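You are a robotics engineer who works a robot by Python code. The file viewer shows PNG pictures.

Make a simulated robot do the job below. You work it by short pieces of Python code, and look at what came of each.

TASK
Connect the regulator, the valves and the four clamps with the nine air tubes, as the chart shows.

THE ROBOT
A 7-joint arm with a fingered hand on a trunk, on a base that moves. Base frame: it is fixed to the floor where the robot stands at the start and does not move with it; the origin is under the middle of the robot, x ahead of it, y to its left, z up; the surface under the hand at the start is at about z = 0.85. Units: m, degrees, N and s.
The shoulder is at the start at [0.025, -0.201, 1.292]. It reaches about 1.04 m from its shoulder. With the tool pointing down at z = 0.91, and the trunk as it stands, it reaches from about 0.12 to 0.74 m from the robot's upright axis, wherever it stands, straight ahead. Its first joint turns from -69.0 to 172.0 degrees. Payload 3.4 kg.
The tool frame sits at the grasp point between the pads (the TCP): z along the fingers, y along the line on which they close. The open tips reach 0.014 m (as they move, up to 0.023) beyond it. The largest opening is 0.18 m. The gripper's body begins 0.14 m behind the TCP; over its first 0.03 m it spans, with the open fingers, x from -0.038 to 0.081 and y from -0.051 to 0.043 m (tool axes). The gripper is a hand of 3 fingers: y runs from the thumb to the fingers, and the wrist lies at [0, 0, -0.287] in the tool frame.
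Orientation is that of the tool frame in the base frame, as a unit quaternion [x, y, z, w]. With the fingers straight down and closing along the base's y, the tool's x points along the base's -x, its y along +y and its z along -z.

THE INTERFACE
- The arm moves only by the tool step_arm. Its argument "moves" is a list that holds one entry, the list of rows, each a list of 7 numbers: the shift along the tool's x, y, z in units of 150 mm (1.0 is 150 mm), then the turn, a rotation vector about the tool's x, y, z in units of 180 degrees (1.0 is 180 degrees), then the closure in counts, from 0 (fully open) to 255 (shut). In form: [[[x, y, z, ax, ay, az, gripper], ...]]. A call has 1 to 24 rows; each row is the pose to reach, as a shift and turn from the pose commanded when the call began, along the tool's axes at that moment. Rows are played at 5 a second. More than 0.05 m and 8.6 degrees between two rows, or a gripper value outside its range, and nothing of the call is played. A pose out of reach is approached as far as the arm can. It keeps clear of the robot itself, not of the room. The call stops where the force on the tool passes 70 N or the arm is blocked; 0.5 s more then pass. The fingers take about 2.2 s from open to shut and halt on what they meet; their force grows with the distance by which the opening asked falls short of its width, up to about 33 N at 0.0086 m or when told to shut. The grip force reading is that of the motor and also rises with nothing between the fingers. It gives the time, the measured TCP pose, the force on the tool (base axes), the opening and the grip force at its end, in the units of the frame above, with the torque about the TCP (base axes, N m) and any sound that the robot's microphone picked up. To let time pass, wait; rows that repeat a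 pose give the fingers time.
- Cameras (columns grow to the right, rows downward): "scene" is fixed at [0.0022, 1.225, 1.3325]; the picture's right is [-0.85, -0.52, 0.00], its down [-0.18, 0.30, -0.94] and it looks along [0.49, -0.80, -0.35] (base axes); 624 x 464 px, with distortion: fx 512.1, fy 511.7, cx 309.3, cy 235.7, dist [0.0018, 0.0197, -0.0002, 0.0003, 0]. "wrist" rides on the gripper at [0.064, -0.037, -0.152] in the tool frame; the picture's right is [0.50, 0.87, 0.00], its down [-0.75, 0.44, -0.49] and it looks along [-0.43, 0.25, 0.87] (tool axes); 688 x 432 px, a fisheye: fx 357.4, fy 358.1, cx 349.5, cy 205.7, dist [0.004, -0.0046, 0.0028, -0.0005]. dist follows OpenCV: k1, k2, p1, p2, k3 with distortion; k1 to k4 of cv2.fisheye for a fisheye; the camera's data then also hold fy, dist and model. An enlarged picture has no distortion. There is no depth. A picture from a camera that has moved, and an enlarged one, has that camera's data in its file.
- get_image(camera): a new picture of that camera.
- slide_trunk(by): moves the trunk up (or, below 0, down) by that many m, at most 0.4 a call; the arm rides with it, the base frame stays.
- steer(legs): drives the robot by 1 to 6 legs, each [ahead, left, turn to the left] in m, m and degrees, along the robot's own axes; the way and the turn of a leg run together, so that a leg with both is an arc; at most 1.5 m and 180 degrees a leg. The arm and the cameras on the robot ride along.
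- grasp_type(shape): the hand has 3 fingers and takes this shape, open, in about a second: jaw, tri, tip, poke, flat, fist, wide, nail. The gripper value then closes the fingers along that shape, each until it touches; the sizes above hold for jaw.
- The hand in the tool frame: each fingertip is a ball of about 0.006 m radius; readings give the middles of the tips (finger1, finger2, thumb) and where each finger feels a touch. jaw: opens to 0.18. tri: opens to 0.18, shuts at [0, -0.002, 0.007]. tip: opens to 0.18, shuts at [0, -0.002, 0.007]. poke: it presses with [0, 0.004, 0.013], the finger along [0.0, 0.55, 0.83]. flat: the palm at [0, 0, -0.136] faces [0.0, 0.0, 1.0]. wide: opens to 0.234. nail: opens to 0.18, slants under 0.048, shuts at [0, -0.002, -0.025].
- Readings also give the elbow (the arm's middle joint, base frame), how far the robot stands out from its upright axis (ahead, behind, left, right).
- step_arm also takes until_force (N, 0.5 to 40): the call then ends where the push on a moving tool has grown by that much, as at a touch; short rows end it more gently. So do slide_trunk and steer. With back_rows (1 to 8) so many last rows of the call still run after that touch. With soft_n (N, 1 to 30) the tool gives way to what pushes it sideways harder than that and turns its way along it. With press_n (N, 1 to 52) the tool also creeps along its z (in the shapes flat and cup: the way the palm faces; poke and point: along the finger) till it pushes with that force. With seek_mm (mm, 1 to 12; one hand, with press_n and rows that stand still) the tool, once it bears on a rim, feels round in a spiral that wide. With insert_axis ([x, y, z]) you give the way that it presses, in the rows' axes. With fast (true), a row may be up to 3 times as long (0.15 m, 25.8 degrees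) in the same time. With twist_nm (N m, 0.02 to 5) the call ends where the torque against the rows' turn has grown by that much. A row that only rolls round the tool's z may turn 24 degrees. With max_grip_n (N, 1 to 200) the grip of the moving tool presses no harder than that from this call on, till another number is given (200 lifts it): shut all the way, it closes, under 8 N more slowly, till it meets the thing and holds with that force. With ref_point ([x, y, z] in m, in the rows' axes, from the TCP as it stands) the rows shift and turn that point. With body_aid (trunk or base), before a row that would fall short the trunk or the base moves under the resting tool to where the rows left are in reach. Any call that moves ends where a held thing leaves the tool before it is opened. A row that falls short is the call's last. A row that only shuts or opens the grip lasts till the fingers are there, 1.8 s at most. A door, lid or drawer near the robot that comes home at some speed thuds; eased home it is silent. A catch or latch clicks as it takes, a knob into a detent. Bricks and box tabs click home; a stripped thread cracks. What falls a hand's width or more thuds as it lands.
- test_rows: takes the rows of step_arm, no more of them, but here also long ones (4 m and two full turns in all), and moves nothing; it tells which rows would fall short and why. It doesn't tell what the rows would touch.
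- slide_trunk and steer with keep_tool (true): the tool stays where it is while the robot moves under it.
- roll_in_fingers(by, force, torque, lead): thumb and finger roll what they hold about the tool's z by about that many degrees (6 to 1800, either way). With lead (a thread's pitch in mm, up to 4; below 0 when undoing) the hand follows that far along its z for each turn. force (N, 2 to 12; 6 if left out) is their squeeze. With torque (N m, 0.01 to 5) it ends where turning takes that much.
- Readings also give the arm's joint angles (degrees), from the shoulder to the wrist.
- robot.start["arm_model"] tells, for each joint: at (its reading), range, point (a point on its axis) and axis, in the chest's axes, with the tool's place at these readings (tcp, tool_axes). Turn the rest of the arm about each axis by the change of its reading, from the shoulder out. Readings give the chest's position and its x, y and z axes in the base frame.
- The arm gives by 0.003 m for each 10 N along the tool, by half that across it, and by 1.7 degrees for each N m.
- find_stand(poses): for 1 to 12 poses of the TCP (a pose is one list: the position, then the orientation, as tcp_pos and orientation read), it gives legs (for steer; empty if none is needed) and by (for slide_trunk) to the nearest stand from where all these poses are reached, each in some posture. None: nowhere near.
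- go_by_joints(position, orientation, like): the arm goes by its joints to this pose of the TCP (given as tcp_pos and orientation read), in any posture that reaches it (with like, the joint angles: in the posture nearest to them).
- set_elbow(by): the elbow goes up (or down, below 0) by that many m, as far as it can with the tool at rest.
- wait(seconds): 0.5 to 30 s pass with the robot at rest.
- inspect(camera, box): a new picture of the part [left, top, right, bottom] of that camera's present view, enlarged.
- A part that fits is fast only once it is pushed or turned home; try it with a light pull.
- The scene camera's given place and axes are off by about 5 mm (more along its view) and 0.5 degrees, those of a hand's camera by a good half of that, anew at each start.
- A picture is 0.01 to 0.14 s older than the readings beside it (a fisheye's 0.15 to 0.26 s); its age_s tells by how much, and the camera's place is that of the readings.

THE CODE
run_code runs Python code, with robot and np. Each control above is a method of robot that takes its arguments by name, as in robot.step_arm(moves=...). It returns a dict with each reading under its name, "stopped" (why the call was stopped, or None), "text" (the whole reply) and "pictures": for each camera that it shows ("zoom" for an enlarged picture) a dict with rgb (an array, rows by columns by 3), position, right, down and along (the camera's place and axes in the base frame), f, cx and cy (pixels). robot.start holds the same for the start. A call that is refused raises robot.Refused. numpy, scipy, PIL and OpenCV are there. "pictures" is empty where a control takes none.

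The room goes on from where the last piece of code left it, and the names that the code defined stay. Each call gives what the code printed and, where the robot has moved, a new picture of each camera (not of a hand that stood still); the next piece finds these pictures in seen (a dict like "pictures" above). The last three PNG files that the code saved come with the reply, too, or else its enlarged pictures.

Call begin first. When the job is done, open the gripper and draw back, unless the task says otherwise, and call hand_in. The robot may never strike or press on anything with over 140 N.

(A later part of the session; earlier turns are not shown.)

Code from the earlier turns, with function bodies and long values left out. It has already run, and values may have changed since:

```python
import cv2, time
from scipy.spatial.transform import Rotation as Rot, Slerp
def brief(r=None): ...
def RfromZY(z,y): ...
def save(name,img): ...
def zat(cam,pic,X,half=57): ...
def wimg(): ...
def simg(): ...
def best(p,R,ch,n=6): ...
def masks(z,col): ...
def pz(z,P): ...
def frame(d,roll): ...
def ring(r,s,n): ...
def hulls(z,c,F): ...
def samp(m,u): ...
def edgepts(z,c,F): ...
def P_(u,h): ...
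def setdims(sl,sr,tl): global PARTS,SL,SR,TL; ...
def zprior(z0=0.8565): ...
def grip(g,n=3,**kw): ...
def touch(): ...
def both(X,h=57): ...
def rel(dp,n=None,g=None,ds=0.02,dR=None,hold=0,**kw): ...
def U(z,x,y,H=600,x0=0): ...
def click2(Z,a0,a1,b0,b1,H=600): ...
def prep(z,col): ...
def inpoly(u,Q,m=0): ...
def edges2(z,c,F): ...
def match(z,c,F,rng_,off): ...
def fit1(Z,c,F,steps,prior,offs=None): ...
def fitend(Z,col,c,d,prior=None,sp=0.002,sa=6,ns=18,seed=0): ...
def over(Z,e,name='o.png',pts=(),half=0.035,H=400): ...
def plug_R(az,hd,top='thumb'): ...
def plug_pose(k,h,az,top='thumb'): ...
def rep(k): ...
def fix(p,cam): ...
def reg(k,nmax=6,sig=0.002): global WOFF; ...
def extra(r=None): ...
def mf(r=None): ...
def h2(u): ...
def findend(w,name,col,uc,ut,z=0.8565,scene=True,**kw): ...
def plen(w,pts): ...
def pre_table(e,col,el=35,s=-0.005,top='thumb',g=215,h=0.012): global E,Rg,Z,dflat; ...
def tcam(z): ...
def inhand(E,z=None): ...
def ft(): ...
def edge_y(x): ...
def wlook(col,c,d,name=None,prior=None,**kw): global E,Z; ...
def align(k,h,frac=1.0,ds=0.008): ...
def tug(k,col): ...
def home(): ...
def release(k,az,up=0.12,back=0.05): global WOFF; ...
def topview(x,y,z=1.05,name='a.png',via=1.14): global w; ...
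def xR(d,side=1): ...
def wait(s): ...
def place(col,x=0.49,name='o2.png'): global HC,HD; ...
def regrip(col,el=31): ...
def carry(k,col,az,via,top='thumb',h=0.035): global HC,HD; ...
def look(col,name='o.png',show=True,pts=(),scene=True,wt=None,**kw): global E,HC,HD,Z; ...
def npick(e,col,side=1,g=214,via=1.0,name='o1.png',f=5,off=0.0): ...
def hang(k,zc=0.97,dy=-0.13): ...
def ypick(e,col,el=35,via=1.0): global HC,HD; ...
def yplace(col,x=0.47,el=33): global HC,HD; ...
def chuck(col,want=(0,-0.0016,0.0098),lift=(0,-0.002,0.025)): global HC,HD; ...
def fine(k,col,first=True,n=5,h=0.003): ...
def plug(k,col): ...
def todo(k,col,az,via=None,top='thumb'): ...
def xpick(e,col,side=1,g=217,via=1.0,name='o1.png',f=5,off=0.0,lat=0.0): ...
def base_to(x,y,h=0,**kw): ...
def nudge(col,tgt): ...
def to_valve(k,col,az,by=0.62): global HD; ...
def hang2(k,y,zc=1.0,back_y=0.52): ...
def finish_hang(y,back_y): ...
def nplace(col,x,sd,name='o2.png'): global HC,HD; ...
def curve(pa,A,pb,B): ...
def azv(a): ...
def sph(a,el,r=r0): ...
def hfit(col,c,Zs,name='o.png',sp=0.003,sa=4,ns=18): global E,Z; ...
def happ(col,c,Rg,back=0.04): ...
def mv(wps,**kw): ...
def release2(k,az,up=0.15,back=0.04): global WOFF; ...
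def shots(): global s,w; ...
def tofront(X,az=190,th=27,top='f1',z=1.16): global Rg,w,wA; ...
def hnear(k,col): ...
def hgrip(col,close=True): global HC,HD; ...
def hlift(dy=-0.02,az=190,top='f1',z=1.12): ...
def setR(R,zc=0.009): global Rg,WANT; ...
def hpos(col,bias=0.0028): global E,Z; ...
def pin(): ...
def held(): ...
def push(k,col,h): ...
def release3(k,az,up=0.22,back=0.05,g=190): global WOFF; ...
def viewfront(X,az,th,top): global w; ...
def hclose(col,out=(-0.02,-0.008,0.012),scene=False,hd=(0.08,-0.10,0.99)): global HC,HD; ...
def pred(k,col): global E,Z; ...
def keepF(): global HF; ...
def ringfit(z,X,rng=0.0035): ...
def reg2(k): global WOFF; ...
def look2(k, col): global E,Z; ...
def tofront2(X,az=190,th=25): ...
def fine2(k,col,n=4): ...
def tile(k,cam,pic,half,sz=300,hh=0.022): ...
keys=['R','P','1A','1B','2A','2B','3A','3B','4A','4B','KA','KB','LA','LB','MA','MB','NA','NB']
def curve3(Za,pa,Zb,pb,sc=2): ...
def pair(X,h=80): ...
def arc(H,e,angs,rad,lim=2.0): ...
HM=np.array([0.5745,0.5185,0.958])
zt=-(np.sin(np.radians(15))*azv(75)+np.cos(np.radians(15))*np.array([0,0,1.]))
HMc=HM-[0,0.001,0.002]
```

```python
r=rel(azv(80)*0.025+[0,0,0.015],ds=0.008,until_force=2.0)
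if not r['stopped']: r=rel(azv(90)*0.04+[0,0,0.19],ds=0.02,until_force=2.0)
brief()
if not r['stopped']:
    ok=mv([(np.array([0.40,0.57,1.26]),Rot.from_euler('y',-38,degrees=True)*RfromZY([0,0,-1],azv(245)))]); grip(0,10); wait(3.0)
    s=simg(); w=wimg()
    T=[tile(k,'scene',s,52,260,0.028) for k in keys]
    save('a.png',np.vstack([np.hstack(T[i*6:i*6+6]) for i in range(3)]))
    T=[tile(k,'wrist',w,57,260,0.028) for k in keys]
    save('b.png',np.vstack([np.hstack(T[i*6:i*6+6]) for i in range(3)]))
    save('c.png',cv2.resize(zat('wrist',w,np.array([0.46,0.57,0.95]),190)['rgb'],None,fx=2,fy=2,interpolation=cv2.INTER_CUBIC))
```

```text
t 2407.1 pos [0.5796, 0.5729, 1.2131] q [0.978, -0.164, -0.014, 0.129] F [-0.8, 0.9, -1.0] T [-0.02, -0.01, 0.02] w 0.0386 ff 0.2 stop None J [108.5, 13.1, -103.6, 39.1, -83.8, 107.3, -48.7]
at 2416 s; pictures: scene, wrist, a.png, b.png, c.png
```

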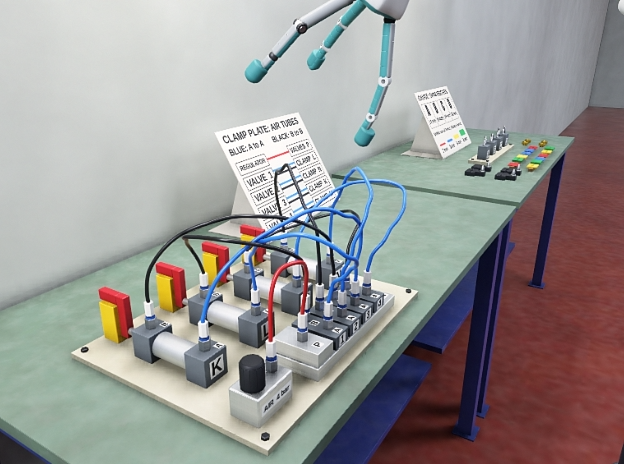

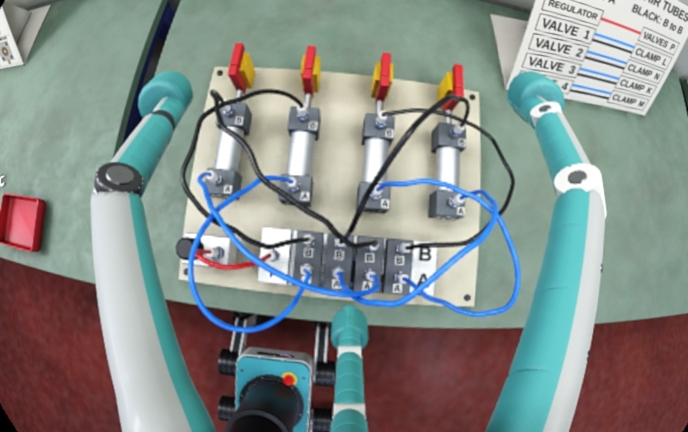

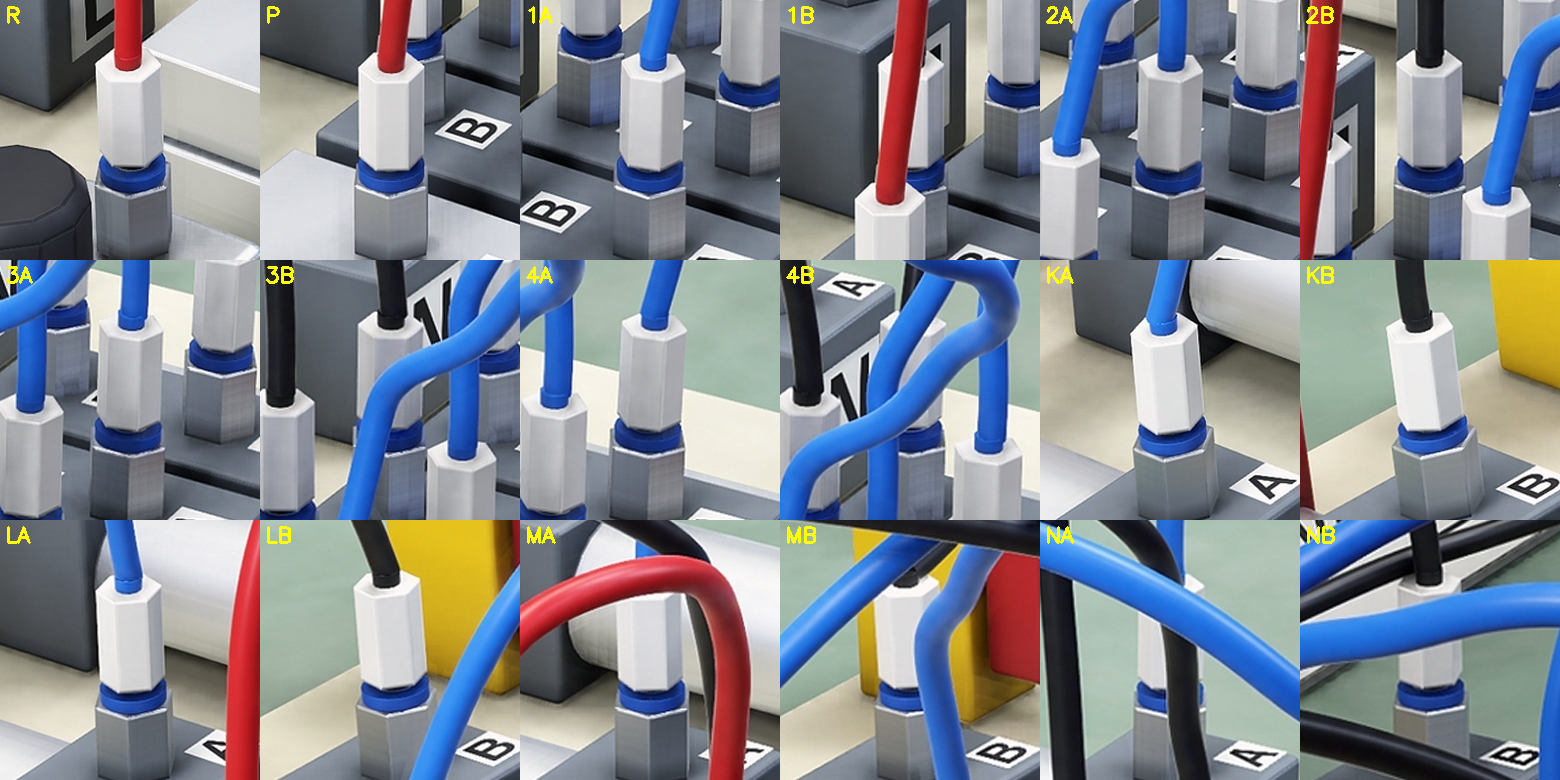

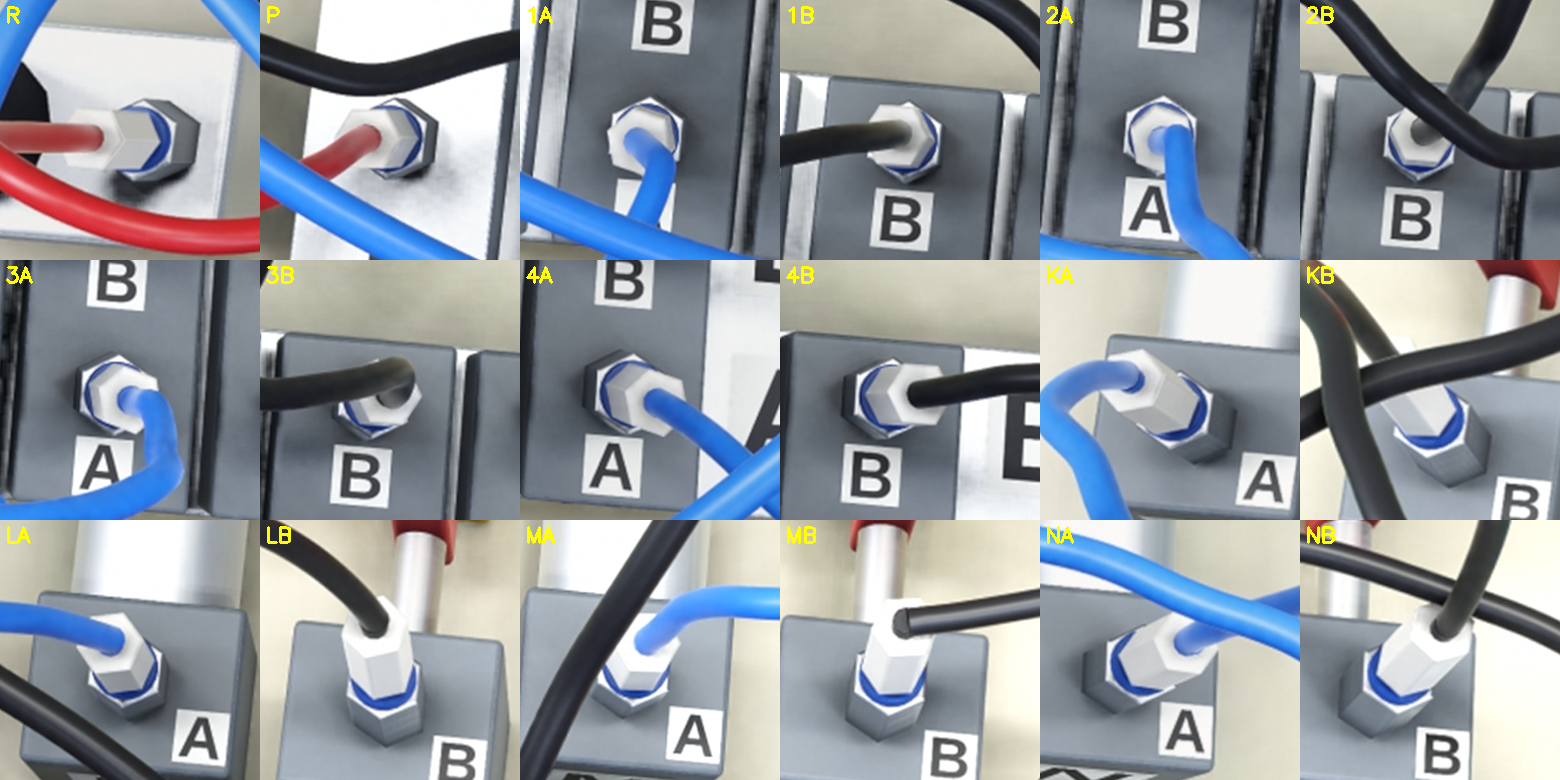

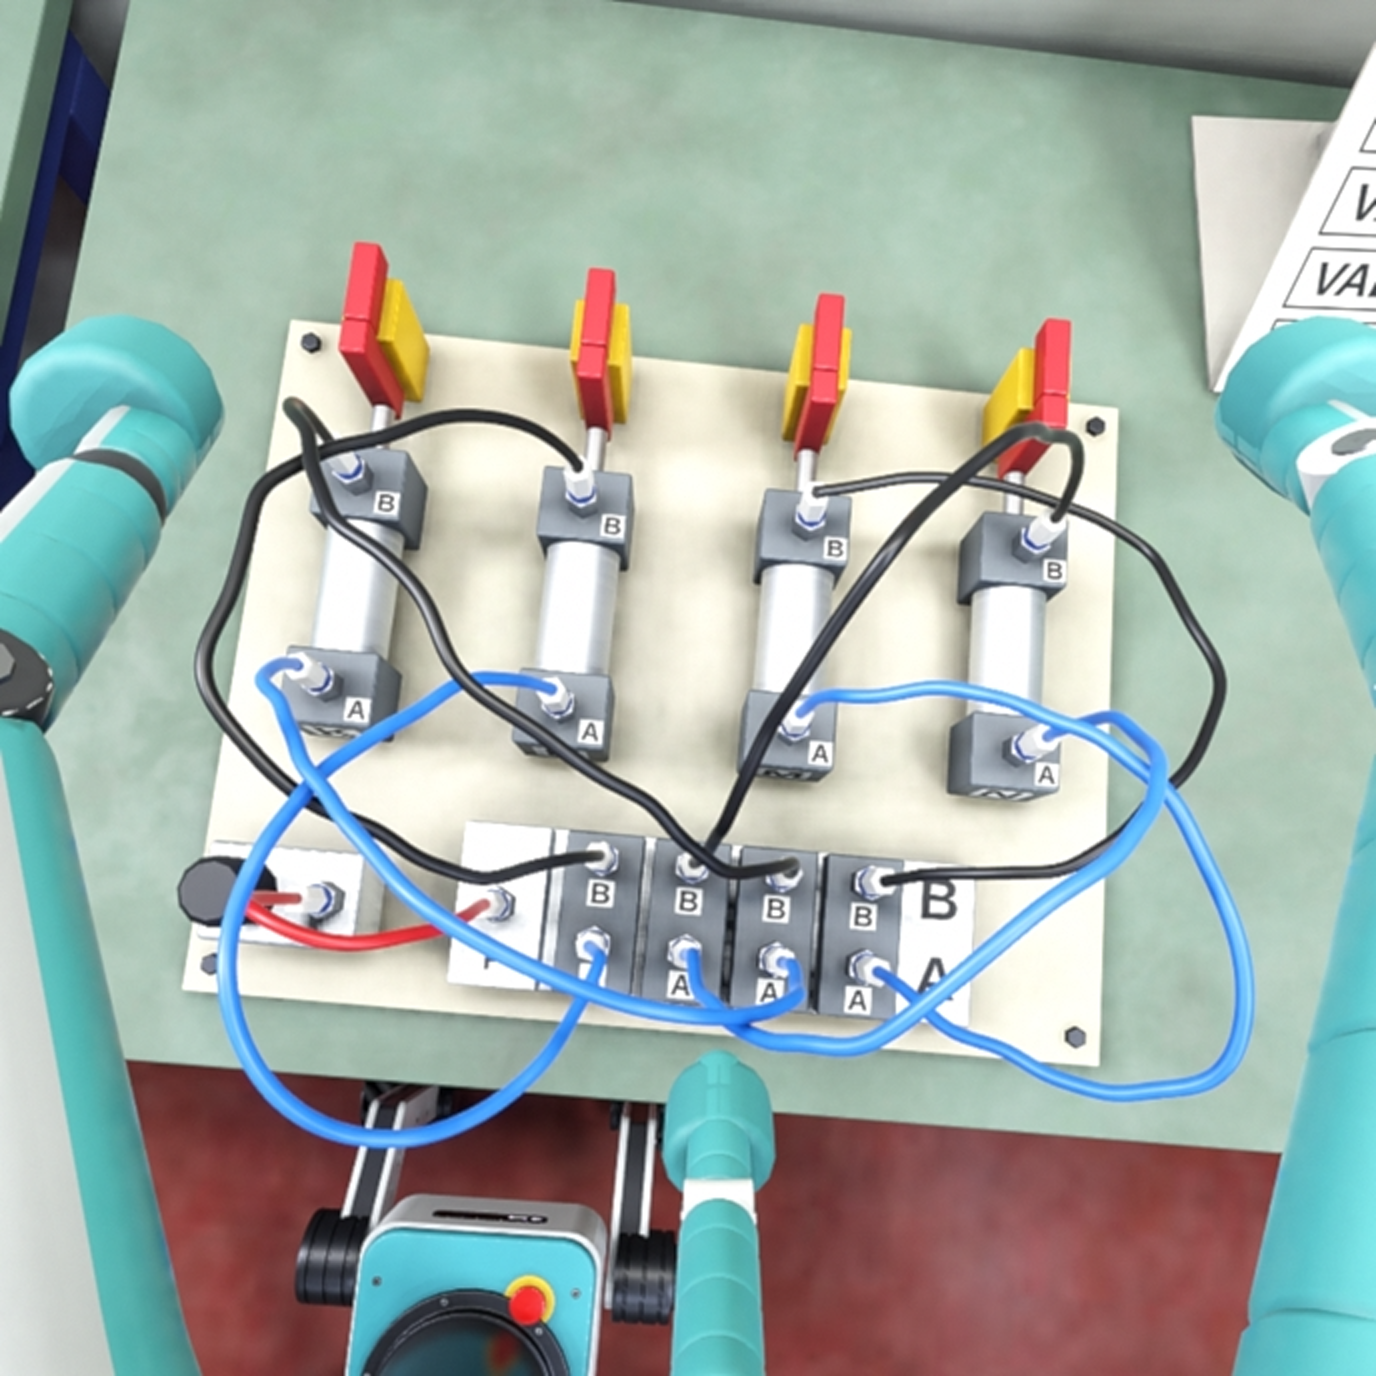

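```python
rel([0,0,0.04],ds=0.02); base_to(-0.26,0.727); wait(5.0); brief(); print(extra()); shots()
```

```text
base [-0.2609, 0.7281, -0.2] None
t 2423.9 pos [0.2386, 0.5724, 1.3] q [0.924, -0.201, 0.317, -0.071] F [0.4, 0.1, 0.0] T [-0.04, 0.02, 0.02] w 0.18 ff 0.0 stop None J [124.0, 53.9, -90.1, 122.2, -94.2, 88.3, 3.0]
[]
at 2424 s; pictures: scene, wrist, a.png, b.png
```

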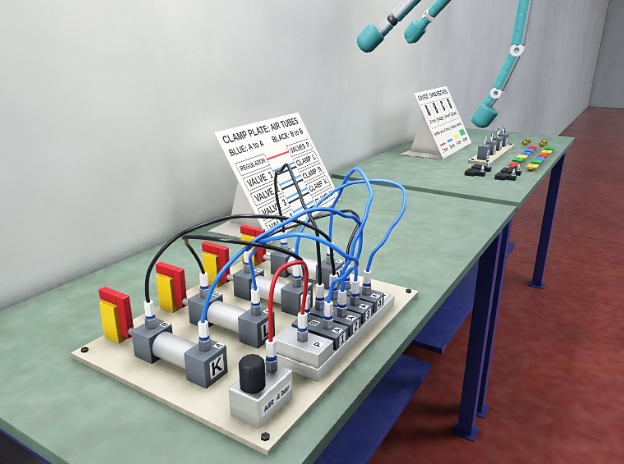

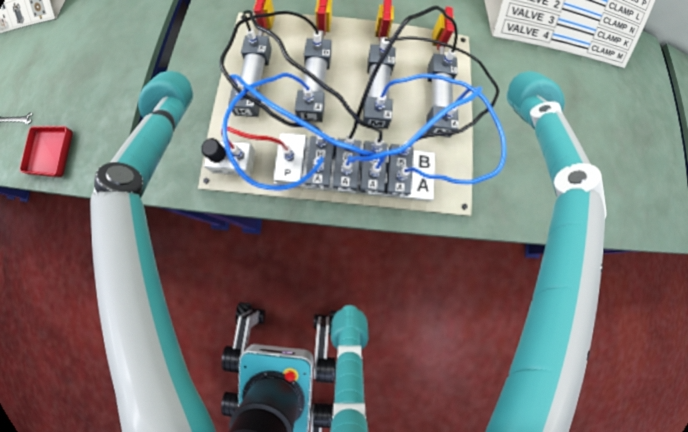

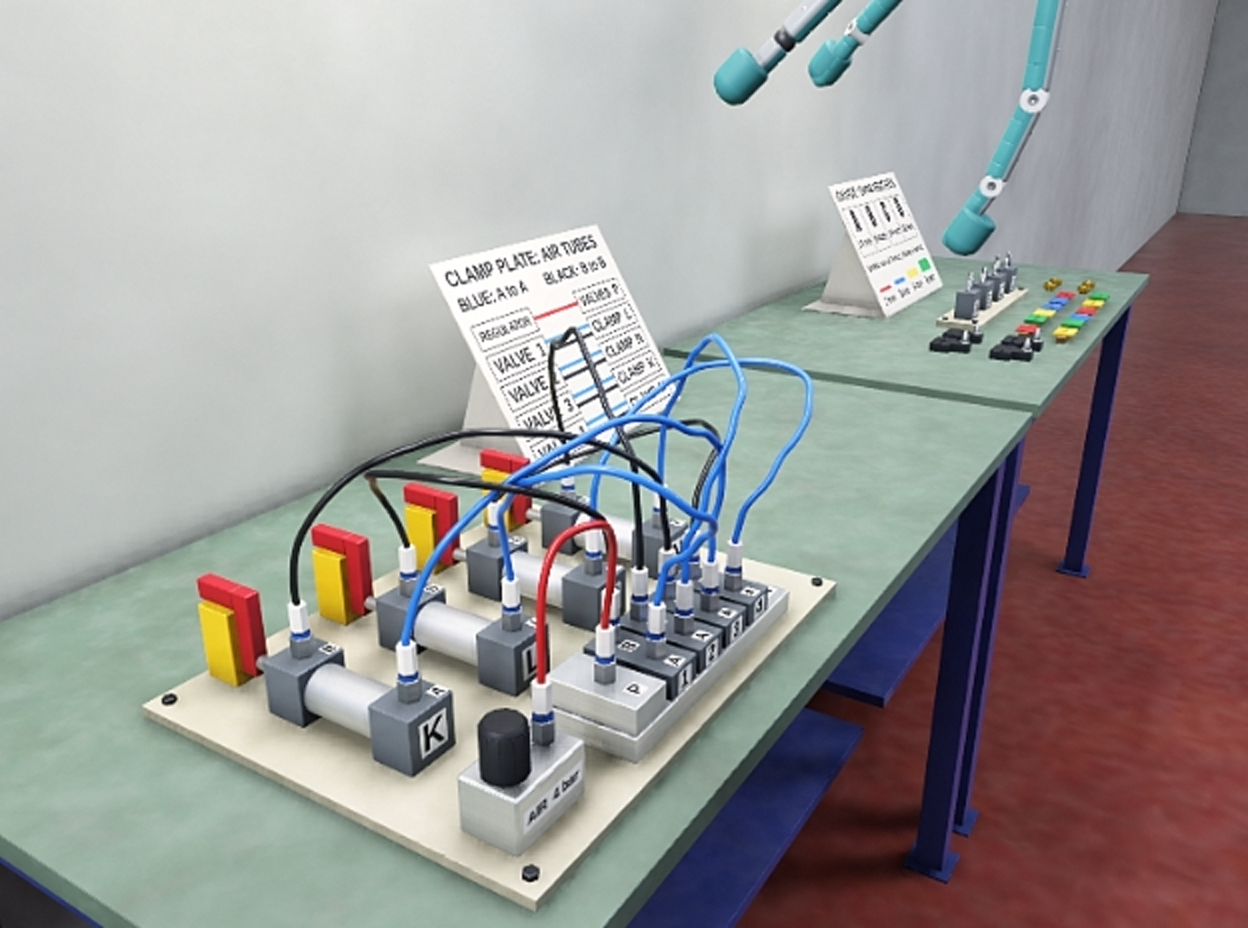

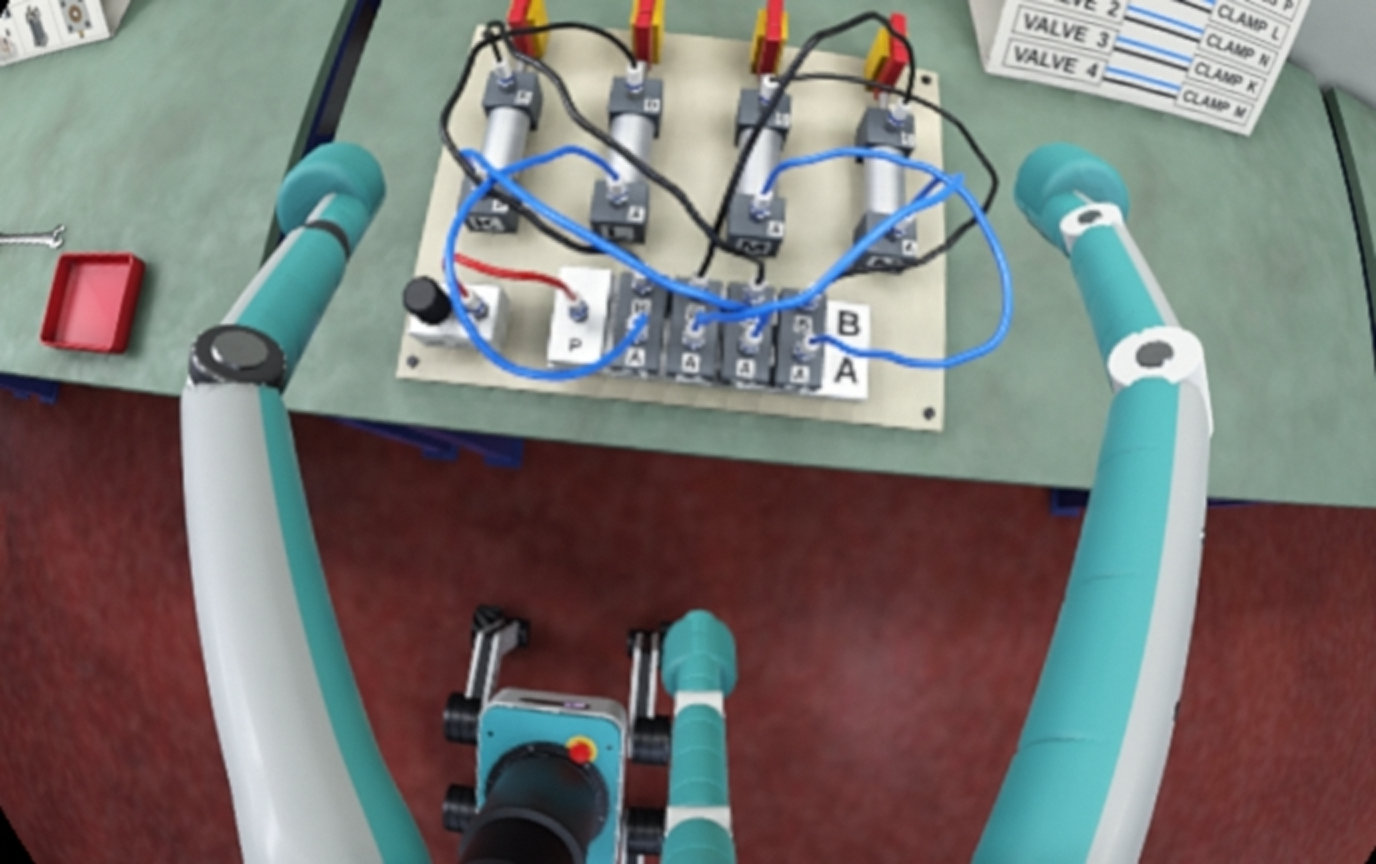

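Request:
hand_in()

```text
Handed in.
```

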